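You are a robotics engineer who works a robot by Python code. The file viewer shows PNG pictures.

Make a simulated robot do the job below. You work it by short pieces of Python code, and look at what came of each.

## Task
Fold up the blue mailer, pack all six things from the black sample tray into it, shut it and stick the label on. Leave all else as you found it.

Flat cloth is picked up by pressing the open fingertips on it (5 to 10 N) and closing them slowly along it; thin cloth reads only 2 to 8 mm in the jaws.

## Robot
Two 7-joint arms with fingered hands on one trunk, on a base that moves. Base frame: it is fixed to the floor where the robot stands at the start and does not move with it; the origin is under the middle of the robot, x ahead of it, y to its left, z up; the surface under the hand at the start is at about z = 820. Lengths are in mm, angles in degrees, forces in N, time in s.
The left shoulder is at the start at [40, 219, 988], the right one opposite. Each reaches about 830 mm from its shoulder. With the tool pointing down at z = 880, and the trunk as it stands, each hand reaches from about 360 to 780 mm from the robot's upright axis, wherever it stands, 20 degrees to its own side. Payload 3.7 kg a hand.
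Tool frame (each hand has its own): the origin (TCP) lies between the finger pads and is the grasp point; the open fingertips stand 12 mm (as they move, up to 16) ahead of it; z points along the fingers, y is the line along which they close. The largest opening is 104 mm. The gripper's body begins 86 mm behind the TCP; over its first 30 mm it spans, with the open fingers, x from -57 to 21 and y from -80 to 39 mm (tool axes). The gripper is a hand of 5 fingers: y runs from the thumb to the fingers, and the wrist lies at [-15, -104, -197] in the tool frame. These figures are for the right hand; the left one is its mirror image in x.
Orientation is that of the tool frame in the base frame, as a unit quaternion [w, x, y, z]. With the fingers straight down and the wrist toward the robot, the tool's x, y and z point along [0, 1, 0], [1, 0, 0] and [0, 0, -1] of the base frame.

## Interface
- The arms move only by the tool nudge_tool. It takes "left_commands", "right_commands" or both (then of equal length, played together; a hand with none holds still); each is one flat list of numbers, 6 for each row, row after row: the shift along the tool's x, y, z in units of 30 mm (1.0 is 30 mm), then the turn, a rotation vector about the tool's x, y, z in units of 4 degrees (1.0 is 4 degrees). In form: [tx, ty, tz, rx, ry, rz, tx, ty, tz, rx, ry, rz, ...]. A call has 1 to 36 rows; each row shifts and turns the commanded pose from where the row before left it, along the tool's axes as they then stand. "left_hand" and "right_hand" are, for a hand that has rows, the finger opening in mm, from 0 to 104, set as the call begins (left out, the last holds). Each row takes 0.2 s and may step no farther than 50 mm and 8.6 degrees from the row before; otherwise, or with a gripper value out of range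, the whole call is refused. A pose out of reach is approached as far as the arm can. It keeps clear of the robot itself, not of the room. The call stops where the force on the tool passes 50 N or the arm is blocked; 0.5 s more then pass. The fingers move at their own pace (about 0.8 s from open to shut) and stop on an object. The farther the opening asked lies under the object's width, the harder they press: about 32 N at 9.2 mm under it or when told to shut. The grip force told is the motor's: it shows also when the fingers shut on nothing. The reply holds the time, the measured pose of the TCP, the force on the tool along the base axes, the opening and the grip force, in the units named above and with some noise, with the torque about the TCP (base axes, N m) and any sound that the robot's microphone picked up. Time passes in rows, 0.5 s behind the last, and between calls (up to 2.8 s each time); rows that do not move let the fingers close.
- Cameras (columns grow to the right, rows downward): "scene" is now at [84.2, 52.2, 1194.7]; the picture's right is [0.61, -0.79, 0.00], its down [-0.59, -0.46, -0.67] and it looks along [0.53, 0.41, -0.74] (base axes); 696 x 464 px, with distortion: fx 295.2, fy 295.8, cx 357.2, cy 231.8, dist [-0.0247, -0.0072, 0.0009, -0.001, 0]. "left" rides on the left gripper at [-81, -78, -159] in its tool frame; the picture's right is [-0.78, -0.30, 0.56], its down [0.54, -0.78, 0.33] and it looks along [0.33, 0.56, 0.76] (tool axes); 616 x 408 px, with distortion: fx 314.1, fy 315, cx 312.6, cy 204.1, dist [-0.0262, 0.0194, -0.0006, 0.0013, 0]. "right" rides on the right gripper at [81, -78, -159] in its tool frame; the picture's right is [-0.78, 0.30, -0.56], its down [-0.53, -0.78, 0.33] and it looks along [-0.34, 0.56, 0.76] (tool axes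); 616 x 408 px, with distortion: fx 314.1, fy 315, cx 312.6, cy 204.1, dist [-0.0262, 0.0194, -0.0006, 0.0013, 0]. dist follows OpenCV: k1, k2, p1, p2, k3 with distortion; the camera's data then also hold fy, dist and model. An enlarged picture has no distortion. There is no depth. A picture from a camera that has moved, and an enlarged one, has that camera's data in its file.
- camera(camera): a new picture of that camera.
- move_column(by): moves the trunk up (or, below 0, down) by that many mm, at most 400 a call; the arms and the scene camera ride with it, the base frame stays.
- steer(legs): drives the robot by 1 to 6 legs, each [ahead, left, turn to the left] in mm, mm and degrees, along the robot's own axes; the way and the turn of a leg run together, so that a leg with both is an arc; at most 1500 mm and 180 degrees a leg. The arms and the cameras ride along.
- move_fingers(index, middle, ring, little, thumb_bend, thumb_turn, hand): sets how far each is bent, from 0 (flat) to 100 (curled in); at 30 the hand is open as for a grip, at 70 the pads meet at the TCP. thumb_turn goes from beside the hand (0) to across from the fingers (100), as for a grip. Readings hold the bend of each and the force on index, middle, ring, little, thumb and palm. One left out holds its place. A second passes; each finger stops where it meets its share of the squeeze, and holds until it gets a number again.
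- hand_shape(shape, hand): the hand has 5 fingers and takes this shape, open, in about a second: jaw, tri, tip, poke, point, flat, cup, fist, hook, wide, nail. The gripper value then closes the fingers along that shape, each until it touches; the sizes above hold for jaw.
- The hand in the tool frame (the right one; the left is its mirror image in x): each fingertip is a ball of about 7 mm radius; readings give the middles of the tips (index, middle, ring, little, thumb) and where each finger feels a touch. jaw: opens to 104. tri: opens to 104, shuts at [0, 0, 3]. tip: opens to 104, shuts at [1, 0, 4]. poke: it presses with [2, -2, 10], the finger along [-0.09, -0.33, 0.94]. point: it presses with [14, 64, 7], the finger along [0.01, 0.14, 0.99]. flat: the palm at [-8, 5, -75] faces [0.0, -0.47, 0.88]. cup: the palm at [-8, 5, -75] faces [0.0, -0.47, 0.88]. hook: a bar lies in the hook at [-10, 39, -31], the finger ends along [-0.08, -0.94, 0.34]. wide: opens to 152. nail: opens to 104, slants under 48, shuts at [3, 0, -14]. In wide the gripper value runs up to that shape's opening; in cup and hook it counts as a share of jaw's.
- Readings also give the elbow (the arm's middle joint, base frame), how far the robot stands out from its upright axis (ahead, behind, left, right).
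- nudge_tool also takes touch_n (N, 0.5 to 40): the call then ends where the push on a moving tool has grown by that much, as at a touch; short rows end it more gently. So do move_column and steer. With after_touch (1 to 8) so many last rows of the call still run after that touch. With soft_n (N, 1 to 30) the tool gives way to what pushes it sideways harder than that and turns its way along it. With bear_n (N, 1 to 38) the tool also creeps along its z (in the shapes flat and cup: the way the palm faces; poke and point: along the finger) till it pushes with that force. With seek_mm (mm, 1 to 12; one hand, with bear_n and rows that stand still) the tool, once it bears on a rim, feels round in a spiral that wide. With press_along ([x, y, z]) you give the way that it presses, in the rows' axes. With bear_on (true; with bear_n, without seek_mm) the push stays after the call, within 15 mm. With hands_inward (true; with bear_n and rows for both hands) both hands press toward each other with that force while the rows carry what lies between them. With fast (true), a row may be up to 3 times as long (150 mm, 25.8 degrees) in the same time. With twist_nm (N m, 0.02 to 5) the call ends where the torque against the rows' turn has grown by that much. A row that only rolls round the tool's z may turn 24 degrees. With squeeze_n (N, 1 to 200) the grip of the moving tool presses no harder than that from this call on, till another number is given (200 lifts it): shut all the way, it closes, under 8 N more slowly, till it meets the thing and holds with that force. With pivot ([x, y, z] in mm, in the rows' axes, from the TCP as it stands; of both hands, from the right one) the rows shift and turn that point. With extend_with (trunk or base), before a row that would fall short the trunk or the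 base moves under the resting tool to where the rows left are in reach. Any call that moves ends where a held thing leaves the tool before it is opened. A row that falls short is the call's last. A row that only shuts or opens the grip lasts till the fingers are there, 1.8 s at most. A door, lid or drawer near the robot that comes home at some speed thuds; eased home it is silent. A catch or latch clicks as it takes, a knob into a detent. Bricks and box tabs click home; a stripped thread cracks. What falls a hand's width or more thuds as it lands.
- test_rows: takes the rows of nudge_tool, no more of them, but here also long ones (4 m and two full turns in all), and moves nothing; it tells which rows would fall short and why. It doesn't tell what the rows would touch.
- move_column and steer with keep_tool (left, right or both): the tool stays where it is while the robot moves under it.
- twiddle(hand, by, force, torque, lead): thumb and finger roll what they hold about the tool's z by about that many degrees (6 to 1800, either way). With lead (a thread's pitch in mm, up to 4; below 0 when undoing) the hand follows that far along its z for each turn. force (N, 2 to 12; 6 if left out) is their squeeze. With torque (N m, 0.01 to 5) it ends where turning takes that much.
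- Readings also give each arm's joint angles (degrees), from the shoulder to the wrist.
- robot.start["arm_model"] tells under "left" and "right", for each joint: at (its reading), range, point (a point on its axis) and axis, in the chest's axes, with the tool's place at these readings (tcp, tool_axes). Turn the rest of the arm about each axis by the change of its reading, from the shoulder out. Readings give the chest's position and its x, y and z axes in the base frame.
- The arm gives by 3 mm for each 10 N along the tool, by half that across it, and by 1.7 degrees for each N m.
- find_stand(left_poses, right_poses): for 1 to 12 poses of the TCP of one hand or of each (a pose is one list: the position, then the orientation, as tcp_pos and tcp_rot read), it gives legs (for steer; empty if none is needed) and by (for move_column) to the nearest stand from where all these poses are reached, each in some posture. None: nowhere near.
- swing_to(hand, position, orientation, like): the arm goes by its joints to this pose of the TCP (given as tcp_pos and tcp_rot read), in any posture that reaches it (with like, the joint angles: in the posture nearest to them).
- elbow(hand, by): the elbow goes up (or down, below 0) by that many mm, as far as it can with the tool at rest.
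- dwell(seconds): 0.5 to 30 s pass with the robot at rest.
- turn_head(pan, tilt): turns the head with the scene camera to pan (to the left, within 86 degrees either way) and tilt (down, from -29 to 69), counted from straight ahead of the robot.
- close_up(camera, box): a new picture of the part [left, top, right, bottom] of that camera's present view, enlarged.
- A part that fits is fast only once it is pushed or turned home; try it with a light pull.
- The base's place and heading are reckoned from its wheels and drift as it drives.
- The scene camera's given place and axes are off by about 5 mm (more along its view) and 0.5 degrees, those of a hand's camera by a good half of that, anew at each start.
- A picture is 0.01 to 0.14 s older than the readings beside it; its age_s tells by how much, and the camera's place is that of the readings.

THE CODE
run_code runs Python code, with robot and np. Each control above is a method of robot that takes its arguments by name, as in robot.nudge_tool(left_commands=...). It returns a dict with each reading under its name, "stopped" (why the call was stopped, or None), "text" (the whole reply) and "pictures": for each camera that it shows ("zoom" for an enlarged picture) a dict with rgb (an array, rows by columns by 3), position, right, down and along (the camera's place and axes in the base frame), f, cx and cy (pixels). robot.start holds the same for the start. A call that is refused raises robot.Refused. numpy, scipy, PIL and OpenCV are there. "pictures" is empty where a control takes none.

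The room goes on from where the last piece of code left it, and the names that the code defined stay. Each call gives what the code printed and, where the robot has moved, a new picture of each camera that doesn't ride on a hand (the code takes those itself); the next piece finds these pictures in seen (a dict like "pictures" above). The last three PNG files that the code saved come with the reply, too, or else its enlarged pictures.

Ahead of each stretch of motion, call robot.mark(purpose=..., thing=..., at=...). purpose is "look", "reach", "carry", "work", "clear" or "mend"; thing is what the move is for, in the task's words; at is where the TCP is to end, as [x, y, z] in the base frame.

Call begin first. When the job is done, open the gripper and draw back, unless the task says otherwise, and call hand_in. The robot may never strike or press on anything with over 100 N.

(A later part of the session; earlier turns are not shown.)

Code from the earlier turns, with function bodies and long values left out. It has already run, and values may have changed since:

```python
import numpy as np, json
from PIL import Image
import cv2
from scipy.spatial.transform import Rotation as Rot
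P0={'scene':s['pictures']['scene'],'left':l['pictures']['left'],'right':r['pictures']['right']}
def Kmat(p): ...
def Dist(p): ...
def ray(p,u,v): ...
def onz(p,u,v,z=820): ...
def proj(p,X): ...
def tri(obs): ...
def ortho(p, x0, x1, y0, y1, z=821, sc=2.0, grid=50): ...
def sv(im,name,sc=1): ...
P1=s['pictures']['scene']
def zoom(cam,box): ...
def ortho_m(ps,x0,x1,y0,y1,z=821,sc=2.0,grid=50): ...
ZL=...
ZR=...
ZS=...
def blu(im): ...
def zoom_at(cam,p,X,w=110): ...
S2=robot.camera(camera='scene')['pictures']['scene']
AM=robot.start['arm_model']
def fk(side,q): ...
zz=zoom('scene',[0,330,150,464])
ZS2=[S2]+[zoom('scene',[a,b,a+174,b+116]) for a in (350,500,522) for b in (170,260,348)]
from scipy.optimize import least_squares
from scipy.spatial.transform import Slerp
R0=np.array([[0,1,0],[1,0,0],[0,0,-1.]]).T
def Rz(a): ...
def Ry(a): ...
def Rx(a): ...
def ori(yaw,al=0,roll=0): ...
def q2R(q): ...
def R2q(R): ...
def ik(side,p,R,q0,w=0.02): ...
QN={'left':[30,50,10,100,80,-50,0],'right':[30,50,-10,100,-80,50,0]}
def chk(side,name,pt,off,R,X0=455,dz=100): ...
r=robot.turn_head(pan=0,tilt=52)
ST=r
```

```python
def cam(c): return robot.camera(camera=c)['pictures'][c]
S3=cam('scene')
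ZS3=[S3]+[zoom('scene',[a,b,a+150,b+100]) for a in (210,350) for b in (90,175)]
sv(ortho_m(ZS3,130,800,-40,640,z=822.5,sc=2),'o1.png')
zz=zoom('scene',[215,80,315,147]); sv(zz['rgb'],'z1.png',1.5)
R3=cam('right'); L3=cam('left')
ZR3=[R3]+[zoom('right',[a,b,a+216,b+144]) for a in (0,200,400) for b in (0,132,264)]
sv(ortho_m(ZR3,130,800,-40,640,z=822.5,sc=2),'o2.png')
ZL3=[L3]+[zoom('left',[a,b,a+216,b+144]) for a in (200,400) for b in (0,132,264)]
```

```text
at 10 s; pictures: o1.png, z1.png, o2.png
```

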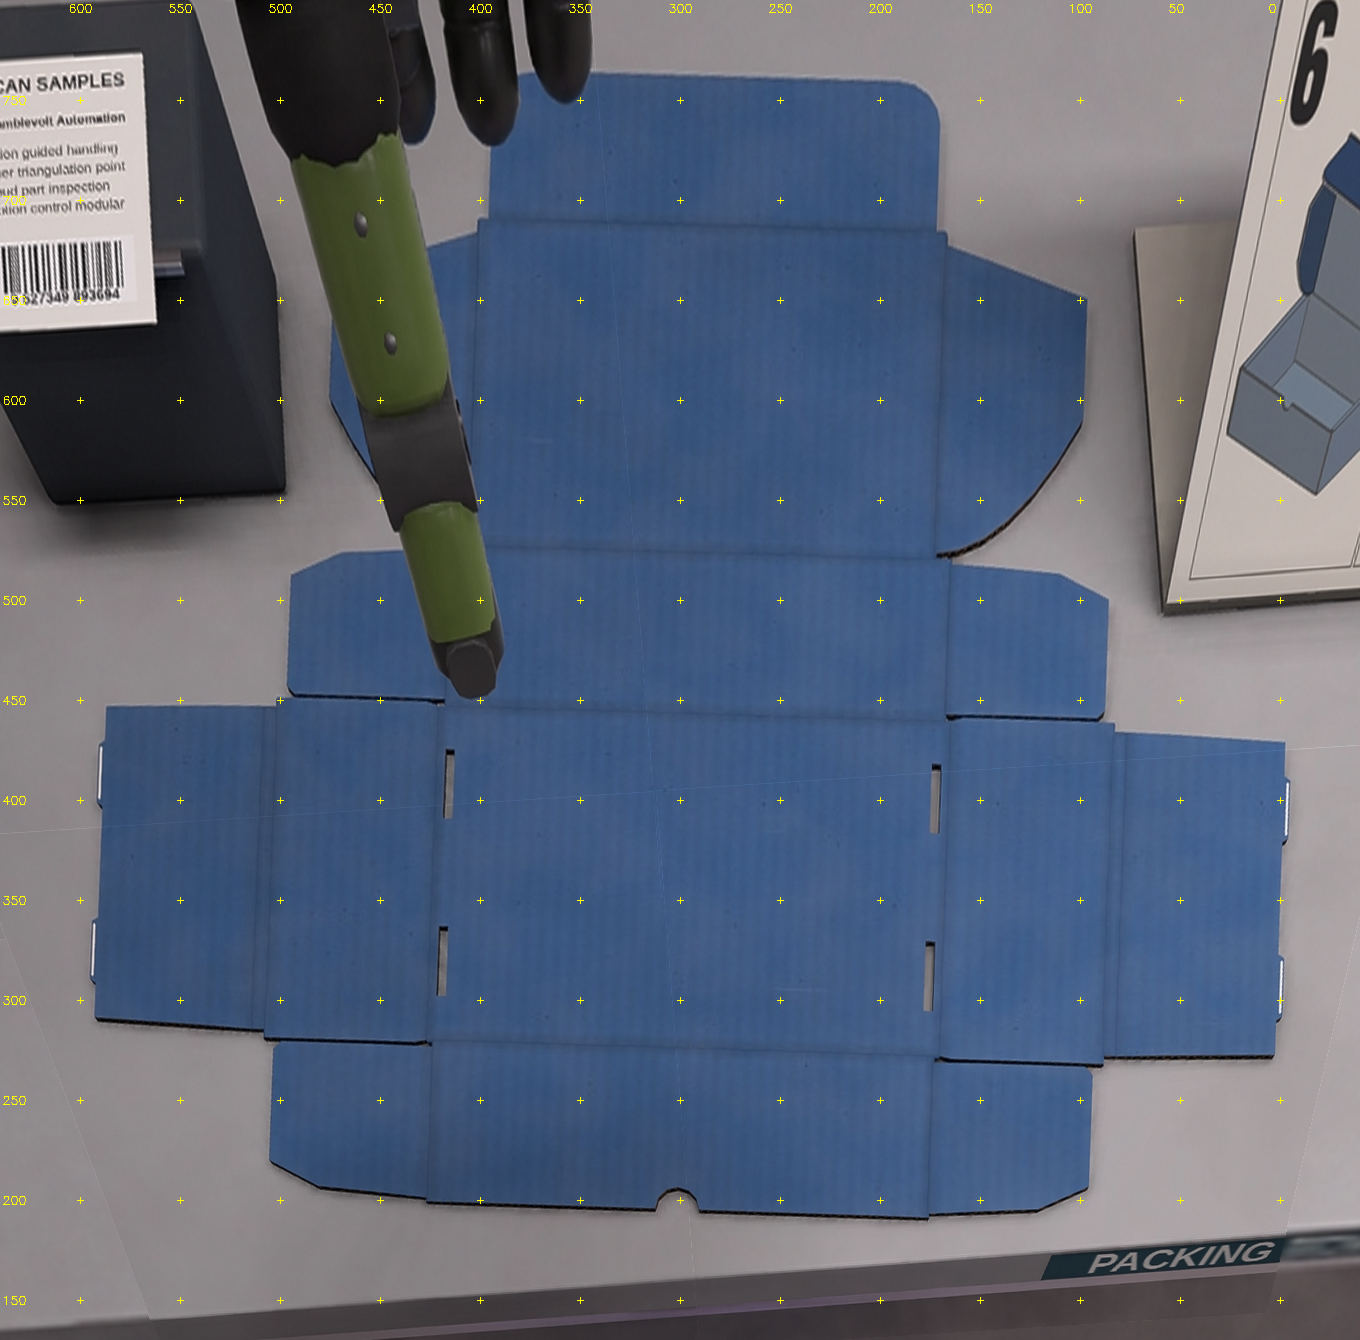

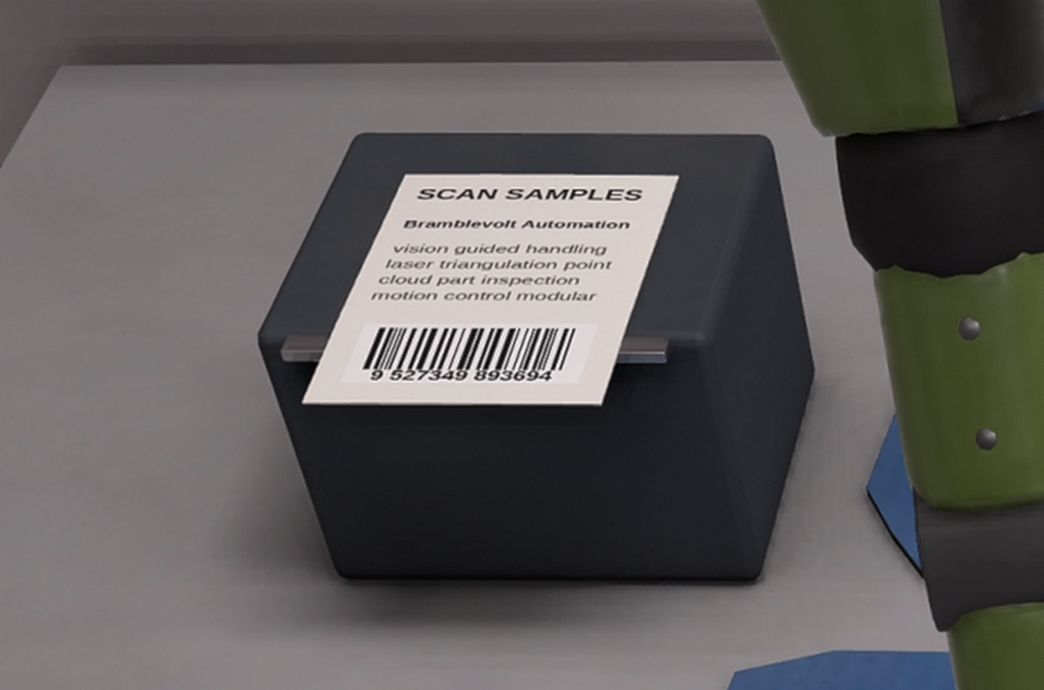

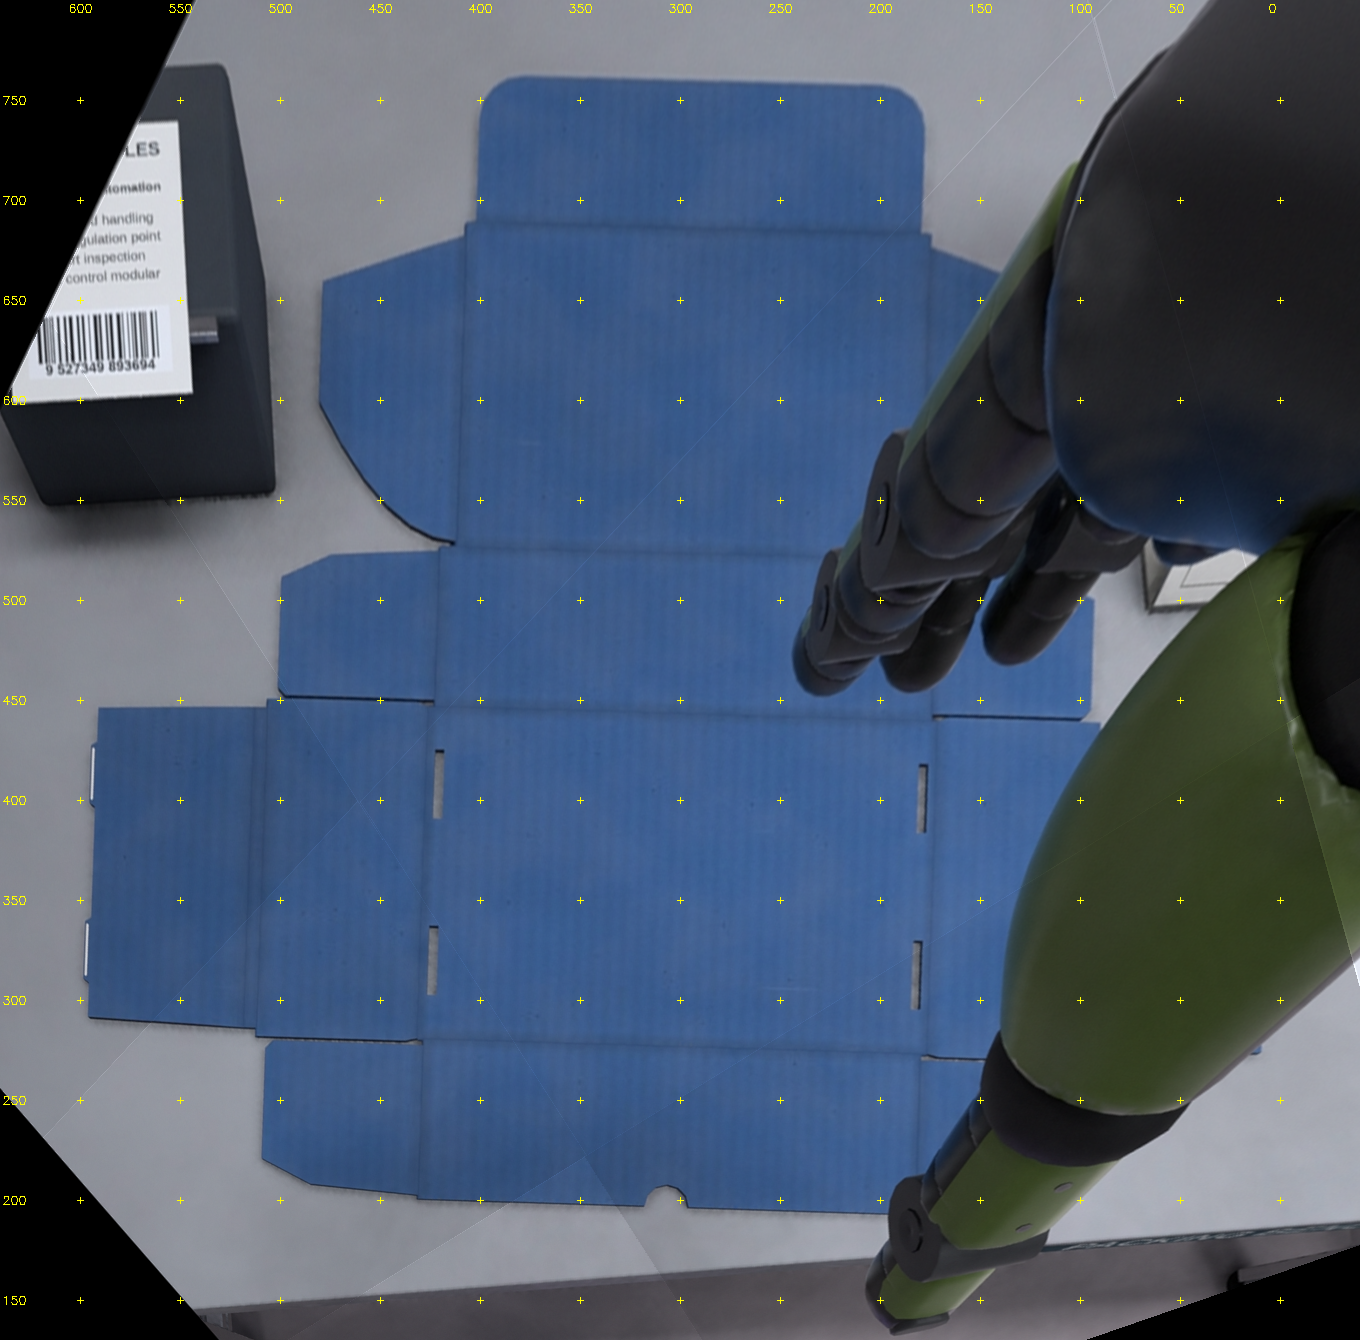

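```python
from scipy.interpolate import PchipInterpolator
def pose(sd): return np.array(ST[sd+'_tcp_pos'],float),q2R(ST[sd+'_tcp_rot'])
def ang(Ra,Rb): return np.degrees(np.linalg.norm(Rot.from_matrix(Ra.T@Rb).as_rotvec()))
def dense(wps,off=(0,0,0),m=400):
    """wps: list of (point,R); the point is that of tool point off. returns fine list of TCP poses"""
    off=np.array(off,float)
    P=np.array([w[0] for w in wps],float);Rs=[w[1] for w in wps]
    d=[max(np.linalg.norm(P[i+1]-P[i]),4*ang(Rs[i],Rs[i+1]),1e-3) for i in range(len(P)-1)]
    t=np.r_[0,np.cumsum(d)];tt=np.linspace(0,t[-1],m)
    PP=PchipInterpolator(t,P)(tt)
    RR=Slerp(t,Rot.from_matrix(np.array(Rs)))(np.clip(tt,0,t[-1])).as_matrix()
    return PP-RR@off,RR
def cost(PP,RR,v,w):
    dp=np.linalg.norm(np.diff(PP,axis=0),axis=1)
    da=np.degrees(Rot.from_matrix(np.einsum('nji,njk->nik',RR[:-1],RR[1:])).magnitude())
    return np.r_[0,np.cumsum(np.maximum(dp/v,da/w)+1e-9)]
def sample(PP,RR,c,n,ease=True):
    wt=np.ones(n)
    if ease and n>=5: wt[0]=wt[-1]=.45; wt[1]=wt[-2]=.85
    s_=np.cumsum(wt)/wt.sum()*c[-1];f=np.interp(s_,c,np.arange(len(c)))
    P=np.stack([np.interp(f,np.arange(len(c)),PP[:,k]) for k in range(3)],1)
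    R=Slerp(np.arange(len(c)),Rot.from_matrix(RR))(np.clip(f,0,len(c)-1)).as_matrix()
    return list(zip(P,R))
def rows_of(start,poses):
    p,R=start;out=[]
    for q,Q in poses:
        out+=list(R.T@(q-p)/30)+list(np.degrees(Rot.from_matrix(R.T@Q).as_rotvec())/4);p,R=q,Q
    return [float(round(x,5)) for x in out]
def plan(L=None,R=None,offL=(0,0,0),offR=(0,0,0),v=36,w=6.5,ease=True,nmin=1,start=None):
    D={}
    for sd,wp,off in(('left',L,offL),('right',R,offR)):
        if wp is None: continue
        p,Q=(start or {}).get(sd) or pose(sd)
        PP,RR=dense([(p+Q@np.array(off,float),Q)]+list(wp),off);D[sd]=(PP,RR,cost(PP,RR,v,w),(p,Q))
    n=max(int(np.ceil(max(d[2][-1] for d in D.values()))),nmin)
    if ease and n>=4: n+=1
    return {sd:(d[3],sample(d[0],d[1],d[2],n,ease)) for sd,d in D.items()}
def brief(r):
    print('t',r['clock'],'stopped:',r['stopped'])
    for sd in('left','right'):
        print(' ',sd[0],r[sd+'_tcp_pos'],'F',r[sd+'_wrist_force'],'open',r[sd+'_grip_width'],'ff',r[sd+'_finger forces'],'q',np.round(r[sd+'_joint angles']).astype(int).tolist())
    known=('clock','left_','right_','trunk','robot x','stands','chest','head pan')
    for ln in r['text'].split('\n'):
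        if not ln.startswith(known): print('  #',ln)
def do(r,quiet=False):
    global ST
    ST=r
    if not quiet: brief(r)
    return r
def run(pl,tail=0,**kw):
    rw={sd:rows_of(*pl[sd])+[0.]*6*tail for sd in pl};n=len(next(iter(rw.values())))//6
    k=int(np.ceil(n/36));per=int(np.ceil(n/k))
    for i in range(0,n,per):
        r=do(robot.nudge_tool(**{sd+'_commands':rw[sd][6*i:6*(i+per)] for sd in rw},**kw))
        if r['stopped']: break
    return r
def test(pl,every=1):
    a={}
    for sd in pl:
        ps=pl[sd][1];ps=ps[::-1][::max(every,int(np.ceil(len(ps)/36)))][::-1];a[sd+'_commands']=rows_of(pl[sd][0],ps)
    t=robot.test_rows(**a);print(len(next(iter(pl.values()))[1]),'rows:',t['text'])
    return t
def mark(purpose,thing,at): robot.mark(purpose=purpose,thing=thing,at=[float(round(x,1)) for x in at])
class Fr:
    def __init__(s,x,y,a,z=820.): s.o=np.array([x,y,z],float);s.a=a;s.R=Rz(a)
    def p(s,u,v,w): return s.o+s.R@np.array([u,v,w],float)
    def r(s,yaw,al=0,roll=0): return s.R@ori(yaw,al,roll)
    def inv(s,X): return (np.array(X,float)-s.o)@s.R
B0=Fr(359.4,298,-1.75);B1=Fr(191.5,279,4.05)
wr=[(B0.p(-25,-35,100),B0.r(0)),(B0.p(-25,-35,32),B0.r(0))]
test(plan(R=wr+[(B0.p(-25,-35,15),B0.r(0)),(B1.p(-25,-35,15),B1.r(0)),(B1.p(-35,-35,15),B1.r(0,25))]))
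FT=np.array([-6,106,-19.])
test(plan(L=[(B1.p(140,260,120),B1.r(-80,23)),(B1.p(140,240,40),B1.r(-85,23)),(B1.p(135,100,35),B1.r(-85,23)),(B1.p(75,100,65),B1.r(-85,23))],offL=FT))
```

```text
20 rows: every row is in reach
right fingertips at the last pose, as now bent (base frame): [[212.0, 250.0, 858.0], [215.0, 234.0, 857.0], [214.0, 216.0, 861.0], [206.0, 201.0, 877.0], [107.0, 237.0, 809.0]]
22 rows: left hand would fall short: row 15 (row 15: the arm is stretched; short by 25.0 mm and 1.0 degrees; another posture of the arm reaches the last pose; with extend_with the robot looks for a place from which the rows are in reach)
left fingertips at the last pose, as now bent (base frame): [[254.0, 418.0, 848.0], [271.0, 419.0, 847.0], [288.0, 423.0, 851.0], [301.0, 435.0, 868.0], [243.0, 526.0, 803.0]]
at 10 s; pictures: scene
```

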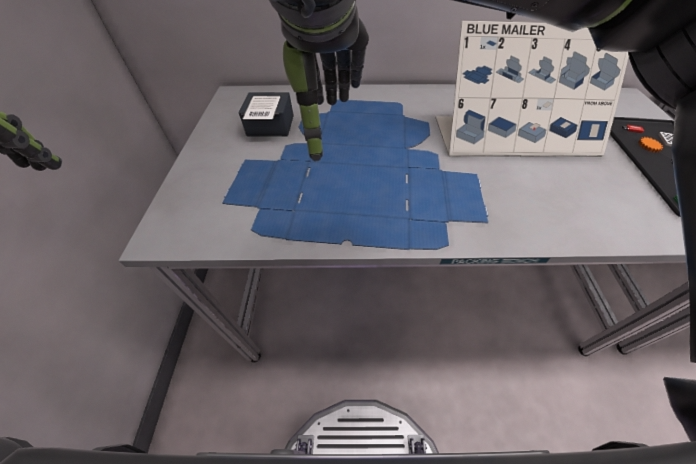

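```python
mark('reach','the blue mailer',B0.p(-25,-35,34))
r=do(robot.hand_shape(shape='flat',hand='left'))
print(r['left_bend'],r['left_fingertips'])
pl=plan(R=[(B0.p(-25,-35,110),B0.r(0)),(B0.p(-25,-35,34),B0.r(0))],L=[(B1.p(150,260,130),B1.r(-76,23))],offL=FT)
r=run(pl,right_hand=80)
print(r['right_fingertips'],r['right_bend'],r['right_elbow'],r['left_elbow'])
S4=cam('scene');R4=cam('right');L4=cam('left');ST4=r
sv(R4['rgb'],'r.png',2);sv(L4['rgb'],'l.png',2);sv(S4['rgb'],'s.png',2)
```

```text
t 11.1 stopped: None
  l [6.9, 594.2, 1124.4] F [-0.7, -0.2, 0.7] open 0.1 ff [0.0, 0.0, 0.0, 0.0, 0.0, 0.0] q [44, 102, 9, 133, 110, -93, 44]
  r [171.8, 332.2, 1108.4] F [0.3, -0.5, 0.5] open 103.3 ff [0.1, 0.0, 0.0, 0.0, 0.1, 0.1] q [116, 9, -79, 99, -100, 101, -92]
[1.0, 3.0, 3.0, 4.0, 73.0, 20.0] [[-10.9, 93.8, -21.9], [11.2, 102.4, -14.6], [32.2, 95.3, -20.6], [53.6, 71.9, -31.8], [-47.6, 50.8, -44.5]]
t 15.2 stopped: None
  l [300.5, 634.7, 891.4] F [0.2, 0.0, 0.3] open 96.0 ff [0.0, 0.1, 0.0, 0.0, 0.1, 0.1] q [70, 48, -58, 42, 129, -87, -88]
  r [336.7, 260.6, 857.5] F [-0.6, 0.3, 0.6] open 80.8 ff [0.1, 0.1, 0.0, 0.1, 0.0, 0.0] q [91, 17, -101, 86, -126, 72, -97]
  # left joints allow a turn about the tool's z of: [10.0, -220.0]
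  # right joints allow a turn about the tool's z of: [80.0, -50.0]
[[5.4, 46.7, 3.3], [-11.9, 47.8, 3.8], [-26.4, 48.1, 0.6], [-42.2, 48.5, -15.1], [-0.1, -48.1, 2.7]] [39.0, 39.0, 39.0, 41.0, 39.0, 98.0] [121.3, -21.0, 1107.1] [-21.0, 711.3, 1038.0]
at 15 s; pictures: scene, r.png, l.png, s.png
```

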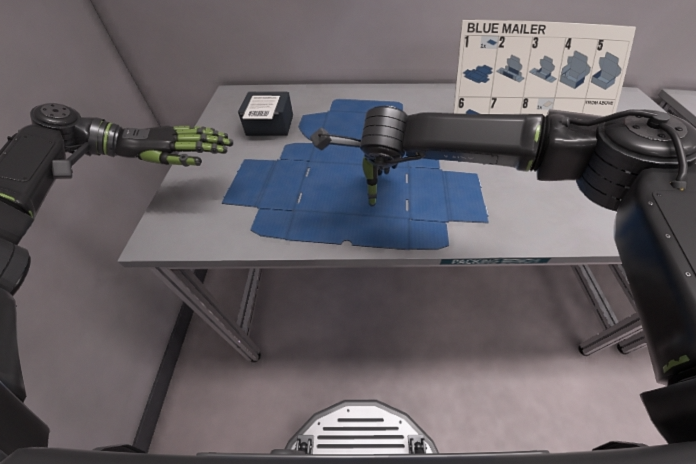

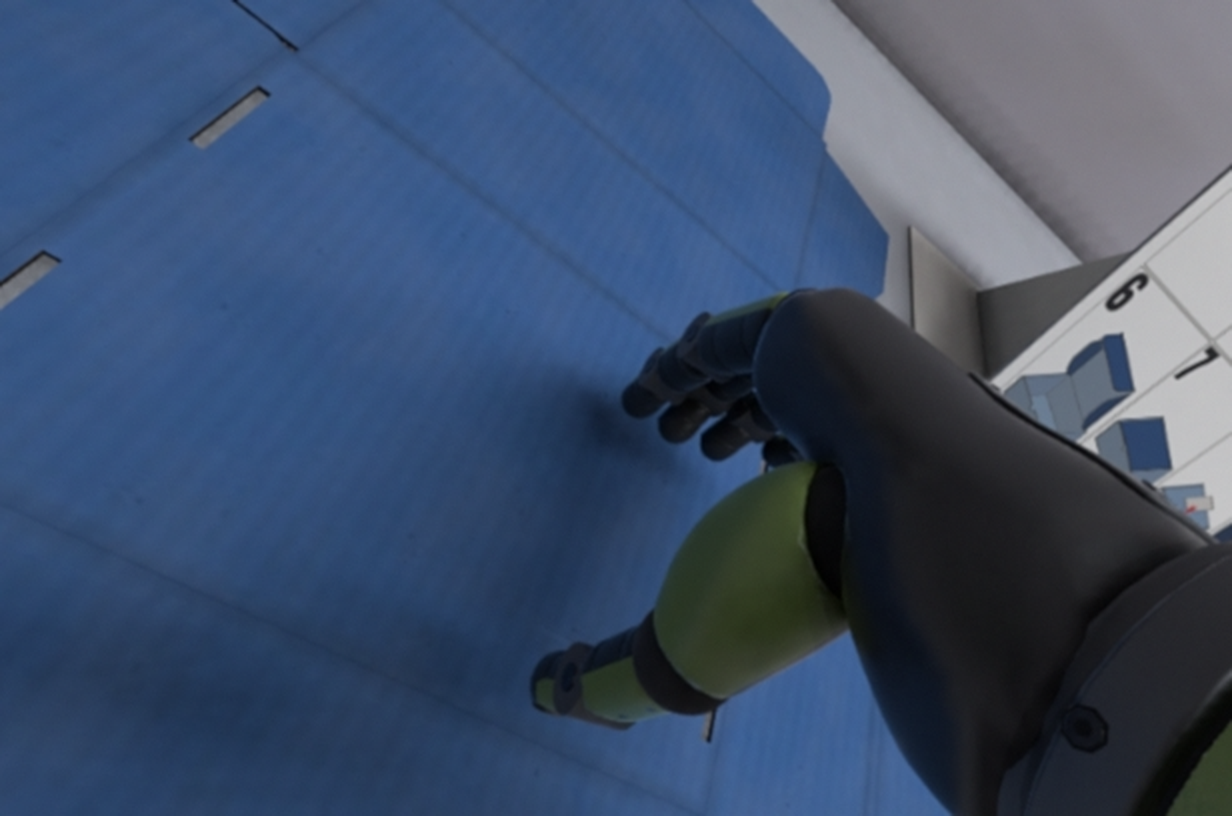

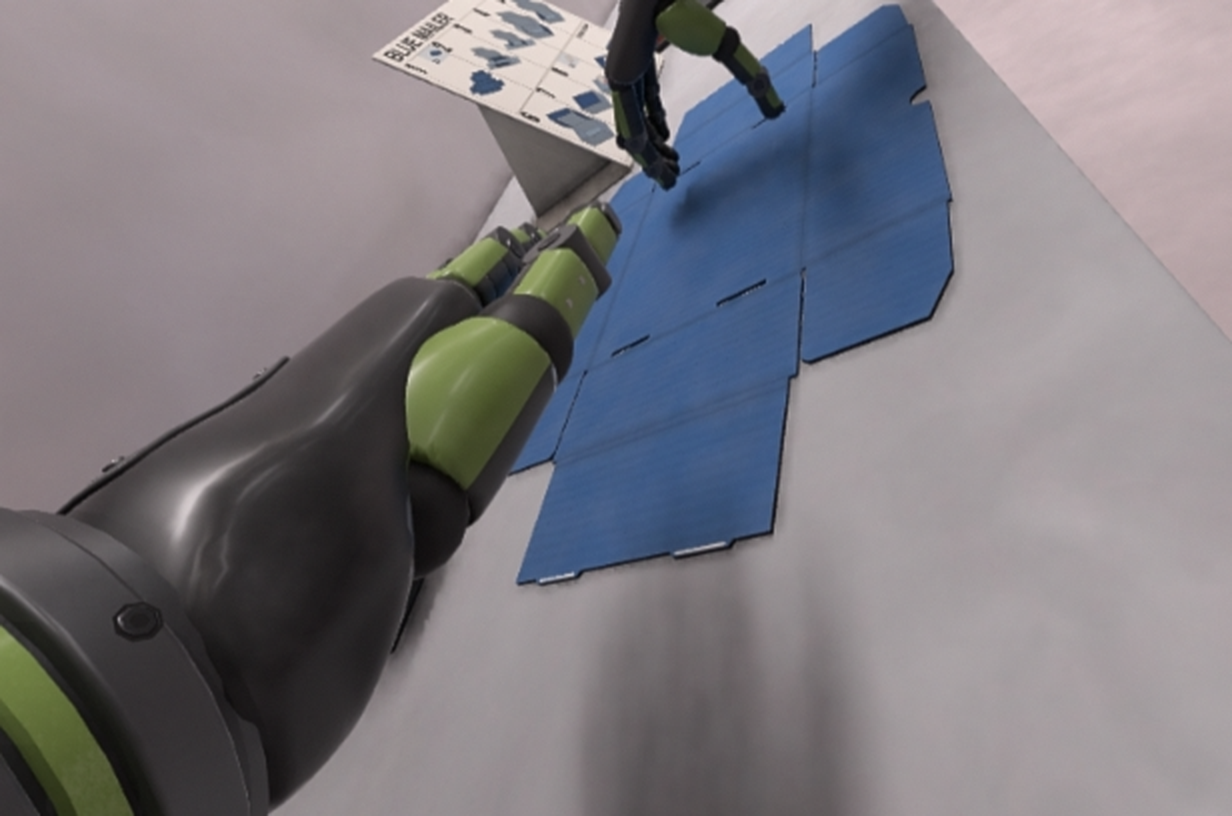

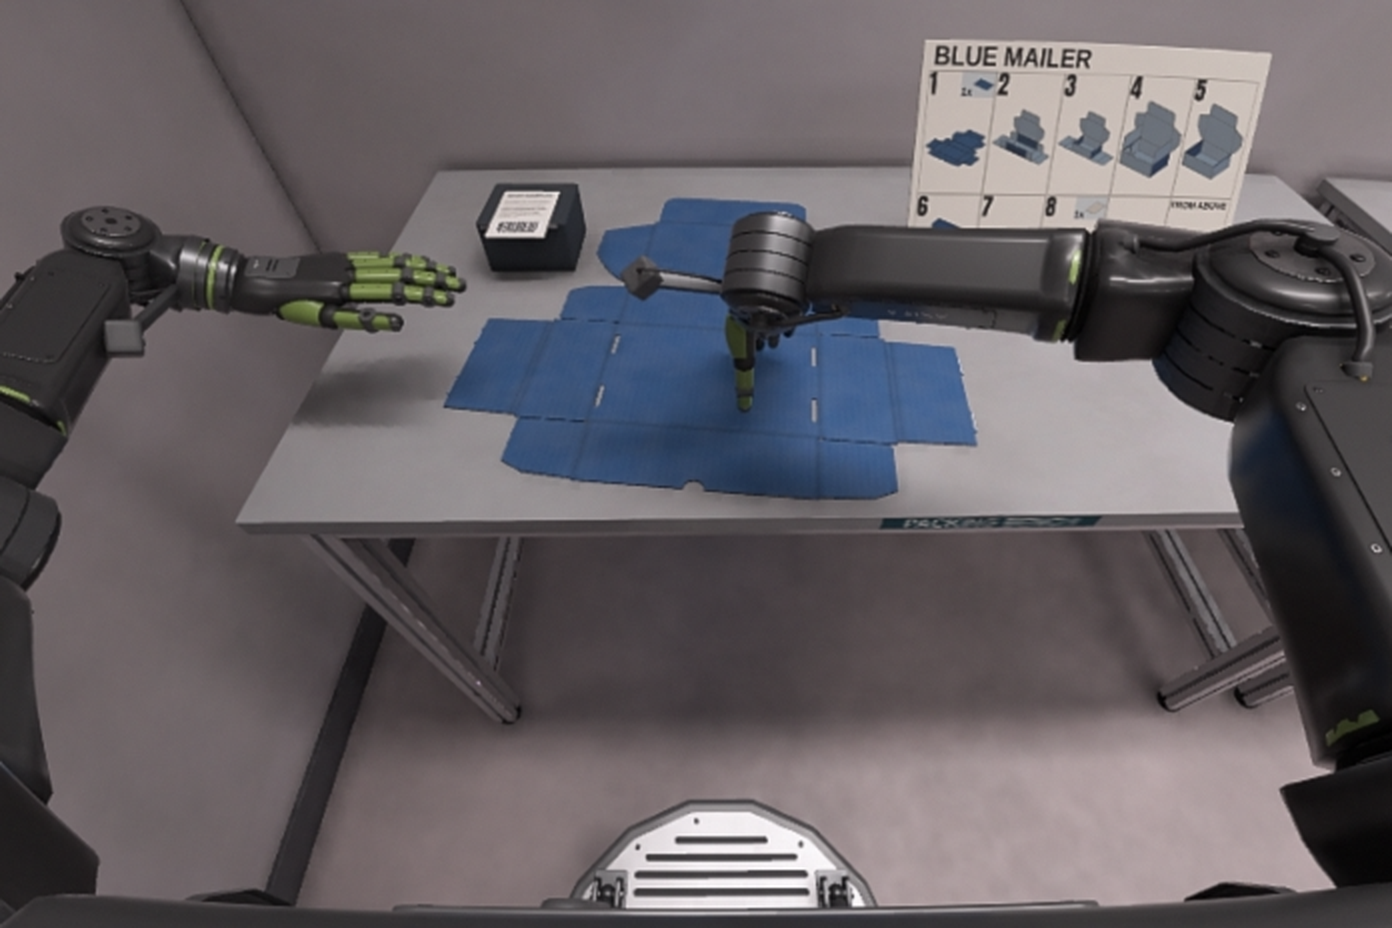

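```python
for sd in('left','right'):
    p,R=pl[sd][1][-1];q,Q=pose(sd);print(sd,np.round(p,1),q,np.round(np.degrees(Rot.from_matrix(Q@R.T).as_rotvec()),2))
print(ST['text'])
ZR4=[R4]+[zoom('right',[a,b,a+216,b+144]) for a in (0,200) for b in (0,132,264)]
ZL4=[L4]+[zoom('left',[a,b,a+150,b+100]) for a in (250,370) for b in (0,95,195)]
ZS4=[S4]+[zoom('scene',[a,b,a+150,b+100]) for a in (210,350) for b in (90,175)]
```

```text
left [300.5 636.5 891.1] [300.5 634.7 891.4] [ 0.12 -0.24  0.33]
right [333.3 263.8 854. ] [336.7 260.6 857.5] [-0.24 -0.08  0.29]
clock: 15.2
left_tcp_pos: [300.5, 634.7, 891.4]
left_tcp_rot: [0.196, 0.967, 0.156, 0.034]
left_wrist_force: [0.2, 0.0, 0.3]
left_moment: [-0.02, -0.02, 0.01]
left_grip_width: 96.0
left_finger_force: 0.0
left_shape: flat
left_bend: [0.0, 0.0, 0.0, 0.0, 70.0, 0.0]
left_finger forces: [0.0, 0.1, 0.0, 0.0, 0.1, 0.1]
left_fingertips: [[-10.5, 96.1, -24.2], [9.8, 105.2, -20.1], [32.4, 98.4, -24.0], [54.9, 76.2, -36.0], [-39.9, 57.0, -47.4]]
left_joint angles: [70.1, 48.5, -58.4, 41.5, 129.1, -86.9, -87.6]
left_elbow: [-21.0, 711.3, 1038.0]
right_tcp_pos: [336.7, 260.6, 857.5]
right_tcp_rot: [0.002, 0.716, 0.698, -0.001]
right_wrist_force: [-0.6, 0.3, 0.6]
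right_moment: [0.02, -0.03, -0.04]
right_grip_width: 80.8
right_finger_force: 0.2
right_shape: jaw
right_bend: [39.0, 39.0, 39.0, 41.0, 39.0, 98.0]
right_finger forces: [0.1, 0.1, 0.0, 0.1, 0.0, 0.0]
right_fingertips: [[5.4, 46.7, 3.3], [-11.9, 47.8, 3.8], [-26.4, 48.1, 0.6], [-42.2, 48.5, -15.1], [-0.1, -48.1, 2.7]]
right_joint angles: [91.1, 17.2, -100.8, 85.9, -125.9, 71.9, -96.9]
right_elbow: [121.3, -21.0, 1107.1]
left joints allow a turn about the tool's z of: [10.0, -220.0]
right joints allow a turn about the tool's z of: [80.0, -50.0]
trunk travel left (down, up): [-345.0, 126.0]
robot x, y, heading: [-247.1, 251.8, 3.5]
stands out: [654.0, 377.0, 577.0, 360.0]
chest position: [-244.4, 253.3, 1104.2]
chest axes: [[0.998, 0.0634, -0.0027], [-0.0634, 0.998, -0.0015], [0.0026, 0.0017, 1.0]]
head pan, tilt: [-0.1, 52.0]
at 15 s; pictures: 103_zoom.png, 104_zoom.png, 105_zoom.png
```

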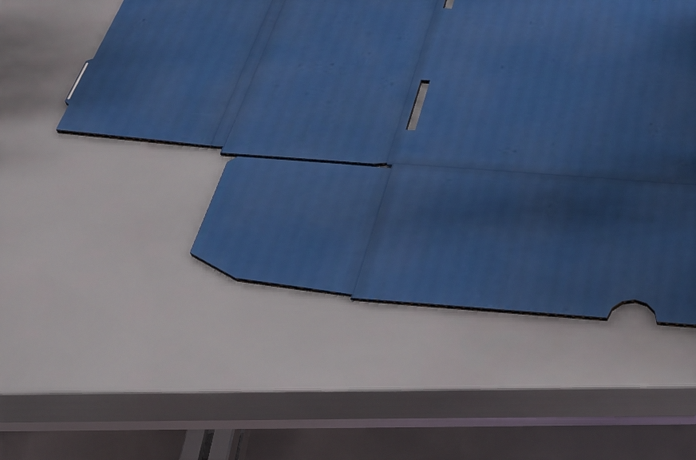

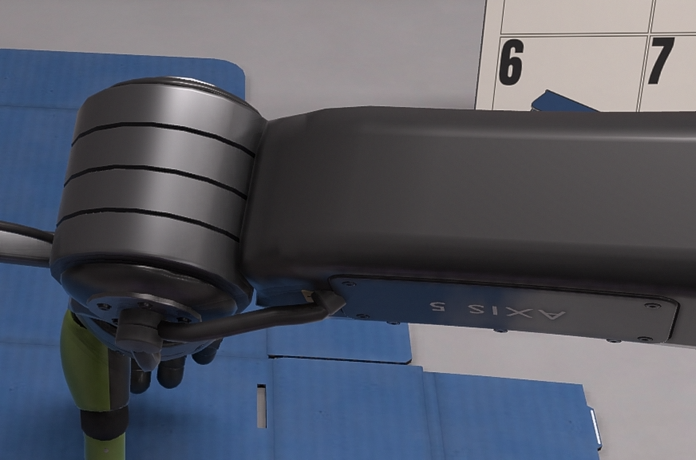

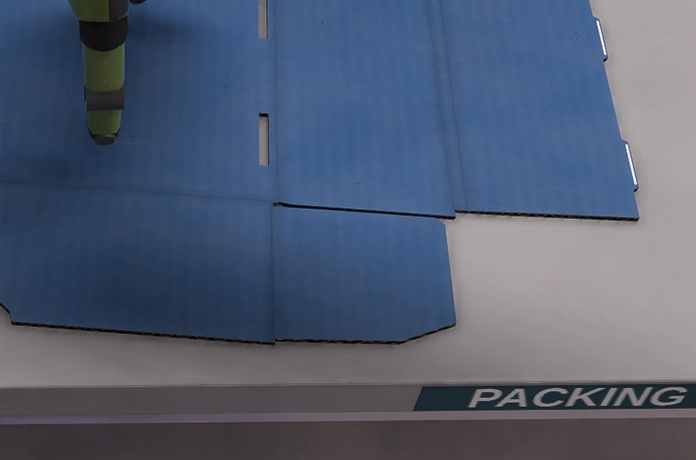

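```python
mark('reach','the blue mailer',B0.p(-24,-36,13))
r=run(plan(R=[(B0.p(-24,-36,20),B0.r(0)),(B0.p(-24,-36,6),B0.r(0))],v=5,ease=False),touch_n=4)
print(r['right_fingertips']); print(r['text'])
```

```text
t 17.1 stopped: stopped in row 7 (right hand): the force on the tool changed by as much as was asked; the commanded pose now lies on the row's line, as far along as the tool got
  l [300.6, 634.8, 891.5] F [0.5, -0.5, -0.7] open 96.0 ff [0.0, 0.0, 0.1, 0.0, 0.1, 0.0] q [70, 48, -58, 41, 129, -87, -88]
  r [332.7, 265.4, 834.9] F [0.2, 0.1, 0.9] open 80.8 ff [0.0, 1.0, 0.0, 0.0, 0.1, 0.0] q [89, 16, -102, 86, -128, 71, -94]
  # right joints allow a turn about the tool's z of: [80.0, -50.0]
  # stopped in row 7 (right hand): the force on the tool changed by as much as was asked; the commanded pose now lies on the row's line, as far along as the tool got
[[5.4, 46.7, 3.3], [-11.9, 47.8, 3.8], [-26.4, 48.1, 0.6], [-42.2, 48.5, -15.1], [-0.1, -48.1, 2.7]]
clock: 17.1
left_tcp_pos: [300.6, 634.8, 891.5]
left_tcp_rot: [0.196, 0.967, 0.156, 0.034]
left_wrist_force: [0.5, -0.5, -0.7]
left_moment: [-0.01, -0.03, 0.01]
left_grip_width: 96.0
left_finger_force: 0.0
left_shape: flat
left_bend: [0.0, 0.0, 0.0, 0.0, 70.0, 0.0]
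left_finger forces: [0.0, 0.0, 0.1, 0.0, 0.1, 0.0]
left_fingertips: [[-10.5, 96.1, -24.2], [9.8, 105.2, -20.1], [32.4, 98.4, -24.0], [54.9, 76.2, -36.0], [-39.9, 57.0, -47.4]]
left_joint angles: [70.1, 48.5, -58.4, 41.4, 129.0, -86.9, -87.6]
left_elbow: [-21.0, 711.3, 1038.0]
right_tcp_pos: [332.7, 265.4, 834.9]
right_tcp_rot: [0.001, 0.72, 0.694, 0.004]
right_wrist_force: [0.2, 0.1, 0.9]
right_moment: [-0.02, -0.04, 0.0]
right_grip_width: 80.8
right_finger_force: 0.1
right_shape: jaw
right_bend: [39.0, 39.0, 39.0, 41.0, 39.0, 98.0]
right_finger forces: [0.0, 1.0, 0.0, 0.0, 0.1, 0.0]
right_fingertips: [[5.4, 46.7, 3.3], [-11.9, 47.8, 3.8], [-26.4, 48.1, 0.6], [-42.2, 48.5, -15.1], [-0.1, -48.1, 2.7]]
right_touch: [-, [-8.8, 48.1, 12.8], -, -, -]
right_joint angles: [88.9, 16.5, -101.9, 85.7, -128.5, 70.8, -94.3]
right_elbow: [124.2, -14.8, 1093.2]
right joints allow a turn about the tool's z of: [80.0, -50.0]
trunk travel left (down, up): [-342.0, 129.0]
robot x, y, heading: [-247.1, 251.8, 3.5]
stands out: [651.0, 377.0, 577.0, 357.0]
chest position: [-244.5, 253.5, 1104.2]
chest axes: [[0.998, 0.0635, -0.0026], [-0.0635, 0.998, -0.0016], [0.0025, 0.0018, 1.0]]
head pan, tilt: [-0.1, 52.0]
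stopped in row 7 (right hand): the force on the tool changed by as much as was asked; the commanded pose now lies on the row's line, as far along as the tool got
at 17 s; pictures: scene
```

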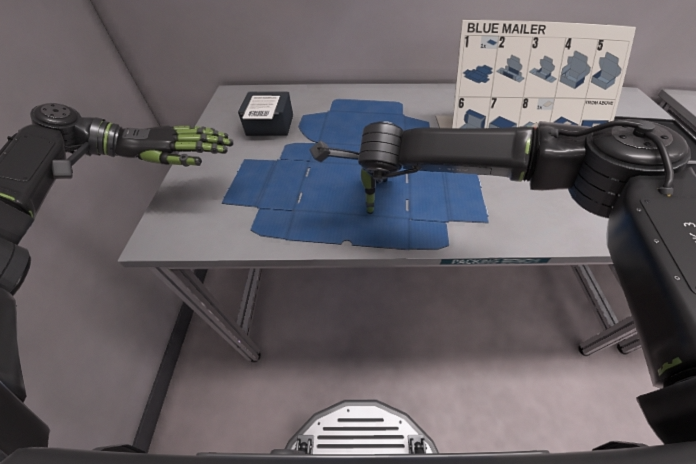

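```python
ZB=822.2
def bluem(im):
    im=im.astype(np.float32); return np.clip(((im[:,:,2]-im[:,:,0])/(im.sum(2)+30)-0.03)/0.1,0,1)
def opatch(ps,x,y,h,sc=4):
    return ortho_m(ps,x-h,x+h,y-h,y+h,z=ZB,sc=sc,grid=0)
# feature places in the plan view of S3
px=[(96,1018),(107,707),(270,1162),(322,1188),(678,1195),(1038,1211),(1088,1188),(1274,1056),(1285,742),(1108,599),(291,575),(442,961),(449,784),(930,977),(936,799),(1087,297),(1083,423),(920,92),(947,235),(330,400),(1103,1062),(1113,726),(265,1036),(277,700)]
FE=np.array([(800-b/2,640-a/2) for a,b in px])
views={'S3':(ZS3,'scene',1),'S4':(ZS4,'scene',1),'R3':(ZR3,'right',1),'R4':(ZR4,'right',1),'L4':(ZL4,'left',1),'L3':(ZL3,'left',1),
 'P0':([P0['scene']],'scene',0),'S1':(ZS,'scene',0),'S2':(ZS2,'scene',0),'L0':(ZL,'left',0),'R0':(ZR,'right',0)}
TP=[bluem(opatch(ZS3,x,y,22)) for x,y in FE]
OBS=[]
for nm,(ps,c,st) in views.items():
    out=[]
    for i,(x,y) in enumerate(FE):
        uv=proj(ps[0],[x,y,ZB])[0];H,W=ps[0]['rgb'].shape[:2]
        if not(8<uv[0]<W-8 and 8<uv[1]<H-8): continue
        im=opatch(ps,x,y,44)
        if (im.sum(2)==0).mean()>0.08: continue
        m=cv2.matchTemplate(bluem(im),TP[i],cv2.TM_CCOEFF_NORMED);_,mx,_,(cx,cy)=cv2.minMaxLoc(m)
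        if mx<0.86 or min(cx,cy)==0 or max(cx,cy)==m.shape[0]-1: continue
        dx=(88-cy)/4;dy=(88-cx)/4
        OBS.append((nm,i,np.array([x+dx,y+dy,ZB])));out.append((i,dx,dy))
    print(nm,out)
```

```text
S3 [(0, 0.0, 0.0), (1, 0.0, 0.0), (2, 0.0, 0.0), (3, 0.0, 0.0), (4, 0.0, 0.0), (5, 0.0, 0.0), (6, 0.0, 0.0), (7, 0.0, 0.0), (8, 0.0, 0.0), (9, 0.0, 0.0), (10, 0.0, 0.0), (11, 0.0, 0.0), (12, 0.0, 0.0), (13, 0.0, 0.0), (14, 0.0, 0.0), (15, 0.0, 0.0), (16, 0.0, 0.0), (17, 0.0, 0.0), (18, 0.0, 0.0), (19, 0.0, 0.0), (20, 0.0, 0.0), (21, 0.0, 0.0), (22, 0.0, 0.0), (23, 0.0, 0.0)]
S4 [(0, 0.0, 0.0), (1, 0.0, 0.0), (2, 0.0, 0.0), (3, 0.0, 0.0), (4, 0.25, 0.0), (5, 0.25, 0.0), (6, 0.25, 0.0), (7, 0.0, 0.0), (8, 0.0, 0.0), (10, 0.0, 0.0), (11, 0.0, 0.0), (12, 0.0, 0.0), (13, 0.0, 0.0), (14, 0.0, 0.0), (17, 0.0, 0.0), (18, -2.75, -7.5), (20, 0.0, 0.0), (21, 0.0, 0.0), (22, 0.0, 0.0), (23, 0.0, 0.0)]
R3 [(0, 0.0, 3.5), (1, -0.5, 4.0), (2, 1.25, 4.0), (3, 1.0, 3.5), (4, 1.0, 5.25), (10, -0.75, 5.0), (11, 0.25, 5.0), (12, -0.25, 5.25), (13, 0.5, 6.5), (14, 0.0, 6.75), (17, -1.5, 7.25), (18, -0.75, 7.25), (22, 0.5, 4.0), (23, -0.25, 5.0)]
R4 [(12, 3.25, 5.5), (15, 7.5, 4.5), (17, 7.25, 5.5), (18, 6.75, 5.5)]
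L4 [(0, 5.25, 5.25), (1, 6.25, 5.75), (2, 4.75, 5.0), (3, -20.5, 3.75), (4, 3.75, 4.5), (8, 3.25, 4.0), (9, 5.0, 3.75), (10, -13.5, 6.0), (15, -12.0, 17.5), (19, 21.5, -11.0), (20, -16.25, -20.5), (22, 5.0, 5.0), (23, 6.25, 5.25)]
L3 [(0, 4.5, 9.75), (1, 4.75, 10.25), (2, 4.75, 9.75), (3, 4.75, 10.0), (10, 4.25, 10.75), (11, 4.25, 10.75), (12, 3.75, 11.0), (22, 4.5, 10.0), (23, 4.5, 10.75)]
P0 [(0, 8.0, -1.0), (1, 7.75, -0.5), (2, 8.0, -0.5), (3, -19.0, -10.75), (4, 6.5, -0.75), (5, 6.0, 0.0), (6, 6.0, 0.0), (7, 5.75, -0.25), (8, 7.5, -0.5), (9, 8.0, -0.5), (10, 8.25, -0.5), (11, 7.5, -0.75), (12, 7.5, -0.5), (13, 6.75, -0.5), (14, 7.25, -0.75), (15, 9.25, -0.75), (16, -18.75, -21.5), (17, 10.5, -0.25), (18, 9.5, -1.0), (20, 6.25, -0.25), (21, 7.5, -0.75), (22, 7.75, -0.25), (23, 8.25, -0.5)]
S1 [(7, -0.25, -0.75), (8, 0.25, -1.25), (9, 0.5, -2.0), (13, 1.0, -1.5), (14, 1.25, -1.75), (16, -15.25, -10.75), (17, 1.5, 6.0), (18, 0.5, -3.5), (20, 0.25, -1.0), (21, 0.5, -2.0)]
S2 [(0, 10.25, 1.5), (2, 10.25, 1.5), (3, 9.5, 0.0), (4, 9.0, 1.25), (10, 12.5, 2.0), (11, 10.5, 1.75), (12, 11.5, 1.75), (13, 9.5, 0.75), (14, 10.75, 0.5), (21, 11.0, 0.0), (22, 10.25, 1.5), (23, 11.75, 1.75)]
L0 [(0, 12.0, 5.5), (4, 11.25, 5.75), (9, -21.75, -15.25), (11, 11.75, 5.75), (12, 11.5, 6.0), (13, 10.25, 7.0), (14, 10.25, 7.0), (21, 9.5, 7.5)]
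R0 [(8, 5.0, 4.0), (9, 5.5, 3.5), (14, 5.75, 3.0), (15, 5.5, 3.25), (16, 5.25, 3.25), (17, 5.75, 2.75), (18, 5.5, 2.5), (21, 5.5, 3.5)]
at 17 s; pictures: none, as the robot has not moved
```

```python
def axes(p): return np.array([p['right'],p['down'],p['along']],float).T
names=list(views);cams=['scene','left','right']
def resid(x,full=False):
    mo={c:x[6*i:6*i+6] for i,c in enumerate(cams)};od=x[18:21];F=x[21:21+2*len(FE)].reshape(-1,2);pv=x[21+2*len(FE):].reshape(-1,6)
    res=[]
    for nm,i,X in OBS:
        ps,c,st=views[nm];p=ps[0];A=axes(p);o=np.array(p['position'],float);k=names.index(nm)
        d=A.T@(X-o);d/=np.linalg.norm(d)
        A2=A@Rot.from_rotvec(np.radians(mo[c][3:]+pv[k,3:])).as_matrix();o2=o+A@(mo[c][:3]+pv[k,:3])
        Y=np.r_[F[i],ZB]
        if st==0: Y=Rz(od[2])@(Y-[360,300,0])+[360+od[0],300+od[1],0]
        e=A2.T@(Y-o2);e/=np.linalg.norm(e)
        res.append((e-d)/0.0007)
    res=np.array(res)
    if full: return res
    n=np.linalg.norm(res,axis=1,keepdims=True);res=res*np.sqrt(np.log1p((n/2)**2)*4)/np.maximum(n,1e-9)
    pri=np.r_[mo['scene']/[3,3,6,.35,.35,.35],mo['left']/[2,2,3.5,.22,.22,.22],mo['right']/[2,2,3.5,.22,.22,.22],od/[5,5,.6],(pv/[.4,.4,.4,.06,.06,.06]).ravel()]
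    return np.r_[res.ravel(),pri]
x0=np.r_[np.zeros(21),(FE+[3,4]).ravel(),np.zeros(6*len(names))]
sol=least_squares(resid,x0,max_nfev=40)
MO={c:sol.x[6*i:6*i+6] for i,c in enumerate(cams)}
for c in cams: print(c,np.round(MO[c],2))
print('odo',sol.x[18:21]);F=sol.x[21:21+2*len(FE)].reshape(-1,2);print(np.round(F-FE,1).T)
rr=np.linalg.norm(resid(sol.x,True),axis=1);print(np.median(rr),(rr>4).sum(),len(rr));print(np.round(sol.x[21+2*len(FE):].reshape(-1,6),2))
J=sol.jac;C=np.linalg.inv(J.T@J);print(np.round(np.sqrt(np.diag(C))[:25],2))
```

```text
scene [-4.07  0.51  1.12  0.22 -0.32  0.  ]
left [ 0.98  2.13 -5.74 -0.14 -0.01 -0.12]
right [ 0.61 -0.45 -3.2   0.17 -0.29  0.09]
odo [ 2.25030831 -3.11906177 -0.04004703]
[[ 2.5  3.8  2.3  2.   1.9  1.8  1.9  1.6  2.6  3.5  4.2  2.8  3.2  2.3
   2.9  4.7  3.9  5.7  5.2  5.2  1.9  2.9  2.5  3.9]
 [ 9.8 10.7  8.8  8.3  7.9  8.1  8.2  8.5  8.8  8.9 10.3  9.   9.4  8.3
   8.6  9.1  9.   9.6  9.2 10.5  8.3  8.6  9.2 10.2]]
0.4385071146179103 11 145
[[-0.13  0.04 -0.1   0.02 -0.02 -0.  ]
 [-0.09  0.05 -0.11  0.02 -0.03  0.  ]
 [ 0.49 -0.48 -0.65  0.1   0.1   0.06]
 [-0.63  0.23  0.36 -0.07 -0.14 -0.03]
 [ 0.03 -0.36  0.44 -0.   -0.03 -0.01]
 [-0.18 -0.21 -0.18  0.07 -0.04 -0.02]
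 [ 0.25 -0.08  0.01 -0.02  0.07 -0.02]
 [-0.44 -0.08 -0.04 -0.   -0.06  0.03]
 [ 0.33  0.07  0.25 -0.01  0.04 -0.01]
 [ 0.19  0.66 -0.34 -0.08  0.06  0.03]
 [ 0.17  0.23  0.25 -0.02  0.02 -0.03]]
[0.53 0.66 0.63 0.05 0.06 0.06 0.71 0.57 0.63 0.07 0.07 0.07 0.75 0.8
 0.54 0.09 0.08 0.09 0.62 0.57 0.05 0.68 0.75 0.87 0.88]
at 17 s; pictures: none, as the robot has not moved
```

```python
def fix(p,c):
    q=dict(p);A=axes(p);mo=MO[c]
    A2=A@Rot.from_rotvec(np.radians(mo[3:])).as_matrix()
    q['position']=np.array(p['position'],float)+A@mo[:3];q['right'],q['down'],q['along']=A2.T;return q
def cam(c): return fix(robot.camera(camera=c)['pictures'][c],c)
def zoom(c,box): return fix(robot.close_up(camera=c,box=[int(b) for b in box])['pictures']['zoom'],c)
def tips(sd,r=None):
    r=r or ST;return np.array(r[sd+'_tcp_pos'])+np.array(r[sd+'_fingertips'])@q2R(r[sd+'_tcp_rot']).T
def draw(p,sc=2,pts=(),lines=(),rad=7):
    im=np.array(Image.fromarray(p['rgb']).resize((int(p['rgb'].shape[1]*sc),int(p['rgb'].shape[0]*sc)),Image.LANCZOS))
    o=np.array(p['position']);al=np.array(p['along'])
    for X in pts:
        z=(X-o)@al
        if z<20: continue
        u,v=(proj(p,X)[0]+.5)*sc-.5
        if abs(u)<5000 and abs(v)<5000: cv2.circle(im,(int(round(u)),int(round(v))),max(1,int(round(rad*p['f']/z*sc))),(255,0,0),1,cv2.LINE_AA)
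    for Ln in lines:
        Ln=np.array(Ln,float)
        for a,b in zip(Ln[:-1],Ln[1:]):
            Q=np.linspace(a,b,8);d=Q-o;zz=d@al
            ok=(zz>20)&(zz>0.45*np.linalg.norm(d,axis=1))
            if ok.sum()<2: continue
            uv=(proj(p,Q[ok])+.5)*sc-.5
            cv2.polylines(im,[np.round(uv*8).astype(np.int32)],False,(255,255,0),1,cv2.LINE_AA,3)
    return im
S=cam('scene');Lc=cam('left');Rc=cam('right')
T=np.r_[tips('left'),tips('right')]
z1=zoom_at('scene',S,tips('right')[4],70);z2=zoom_at('scene',S,tips('left')[0],80);z3=zoom_at('left',Lc,tips('right')[[0,4]].mean(0),130);z4=zoom_at('right',Rc,tips('right')[[0,4]].mean(0),260)
def tile(ims,n=2):
    w=max(i.shape[1] for i in ims);h=max(i.shape[0] for i in ims);m=int(np.ceil(len(ims)/n));out=np.zeros((h*m,w*n,3),'u1')
    for k,i in enumerate(ims): out[(k//n)*h:(k//n)*h+i.shape[0],(k%n)*w:(k%n)*w+i.shape[1]]=i
    return out
sv(tile([draw(z,1,T) for z in(z1,z2,z3,z4)]),'z1.png')
```

```text
at 17 s; pictures: z1.png
```

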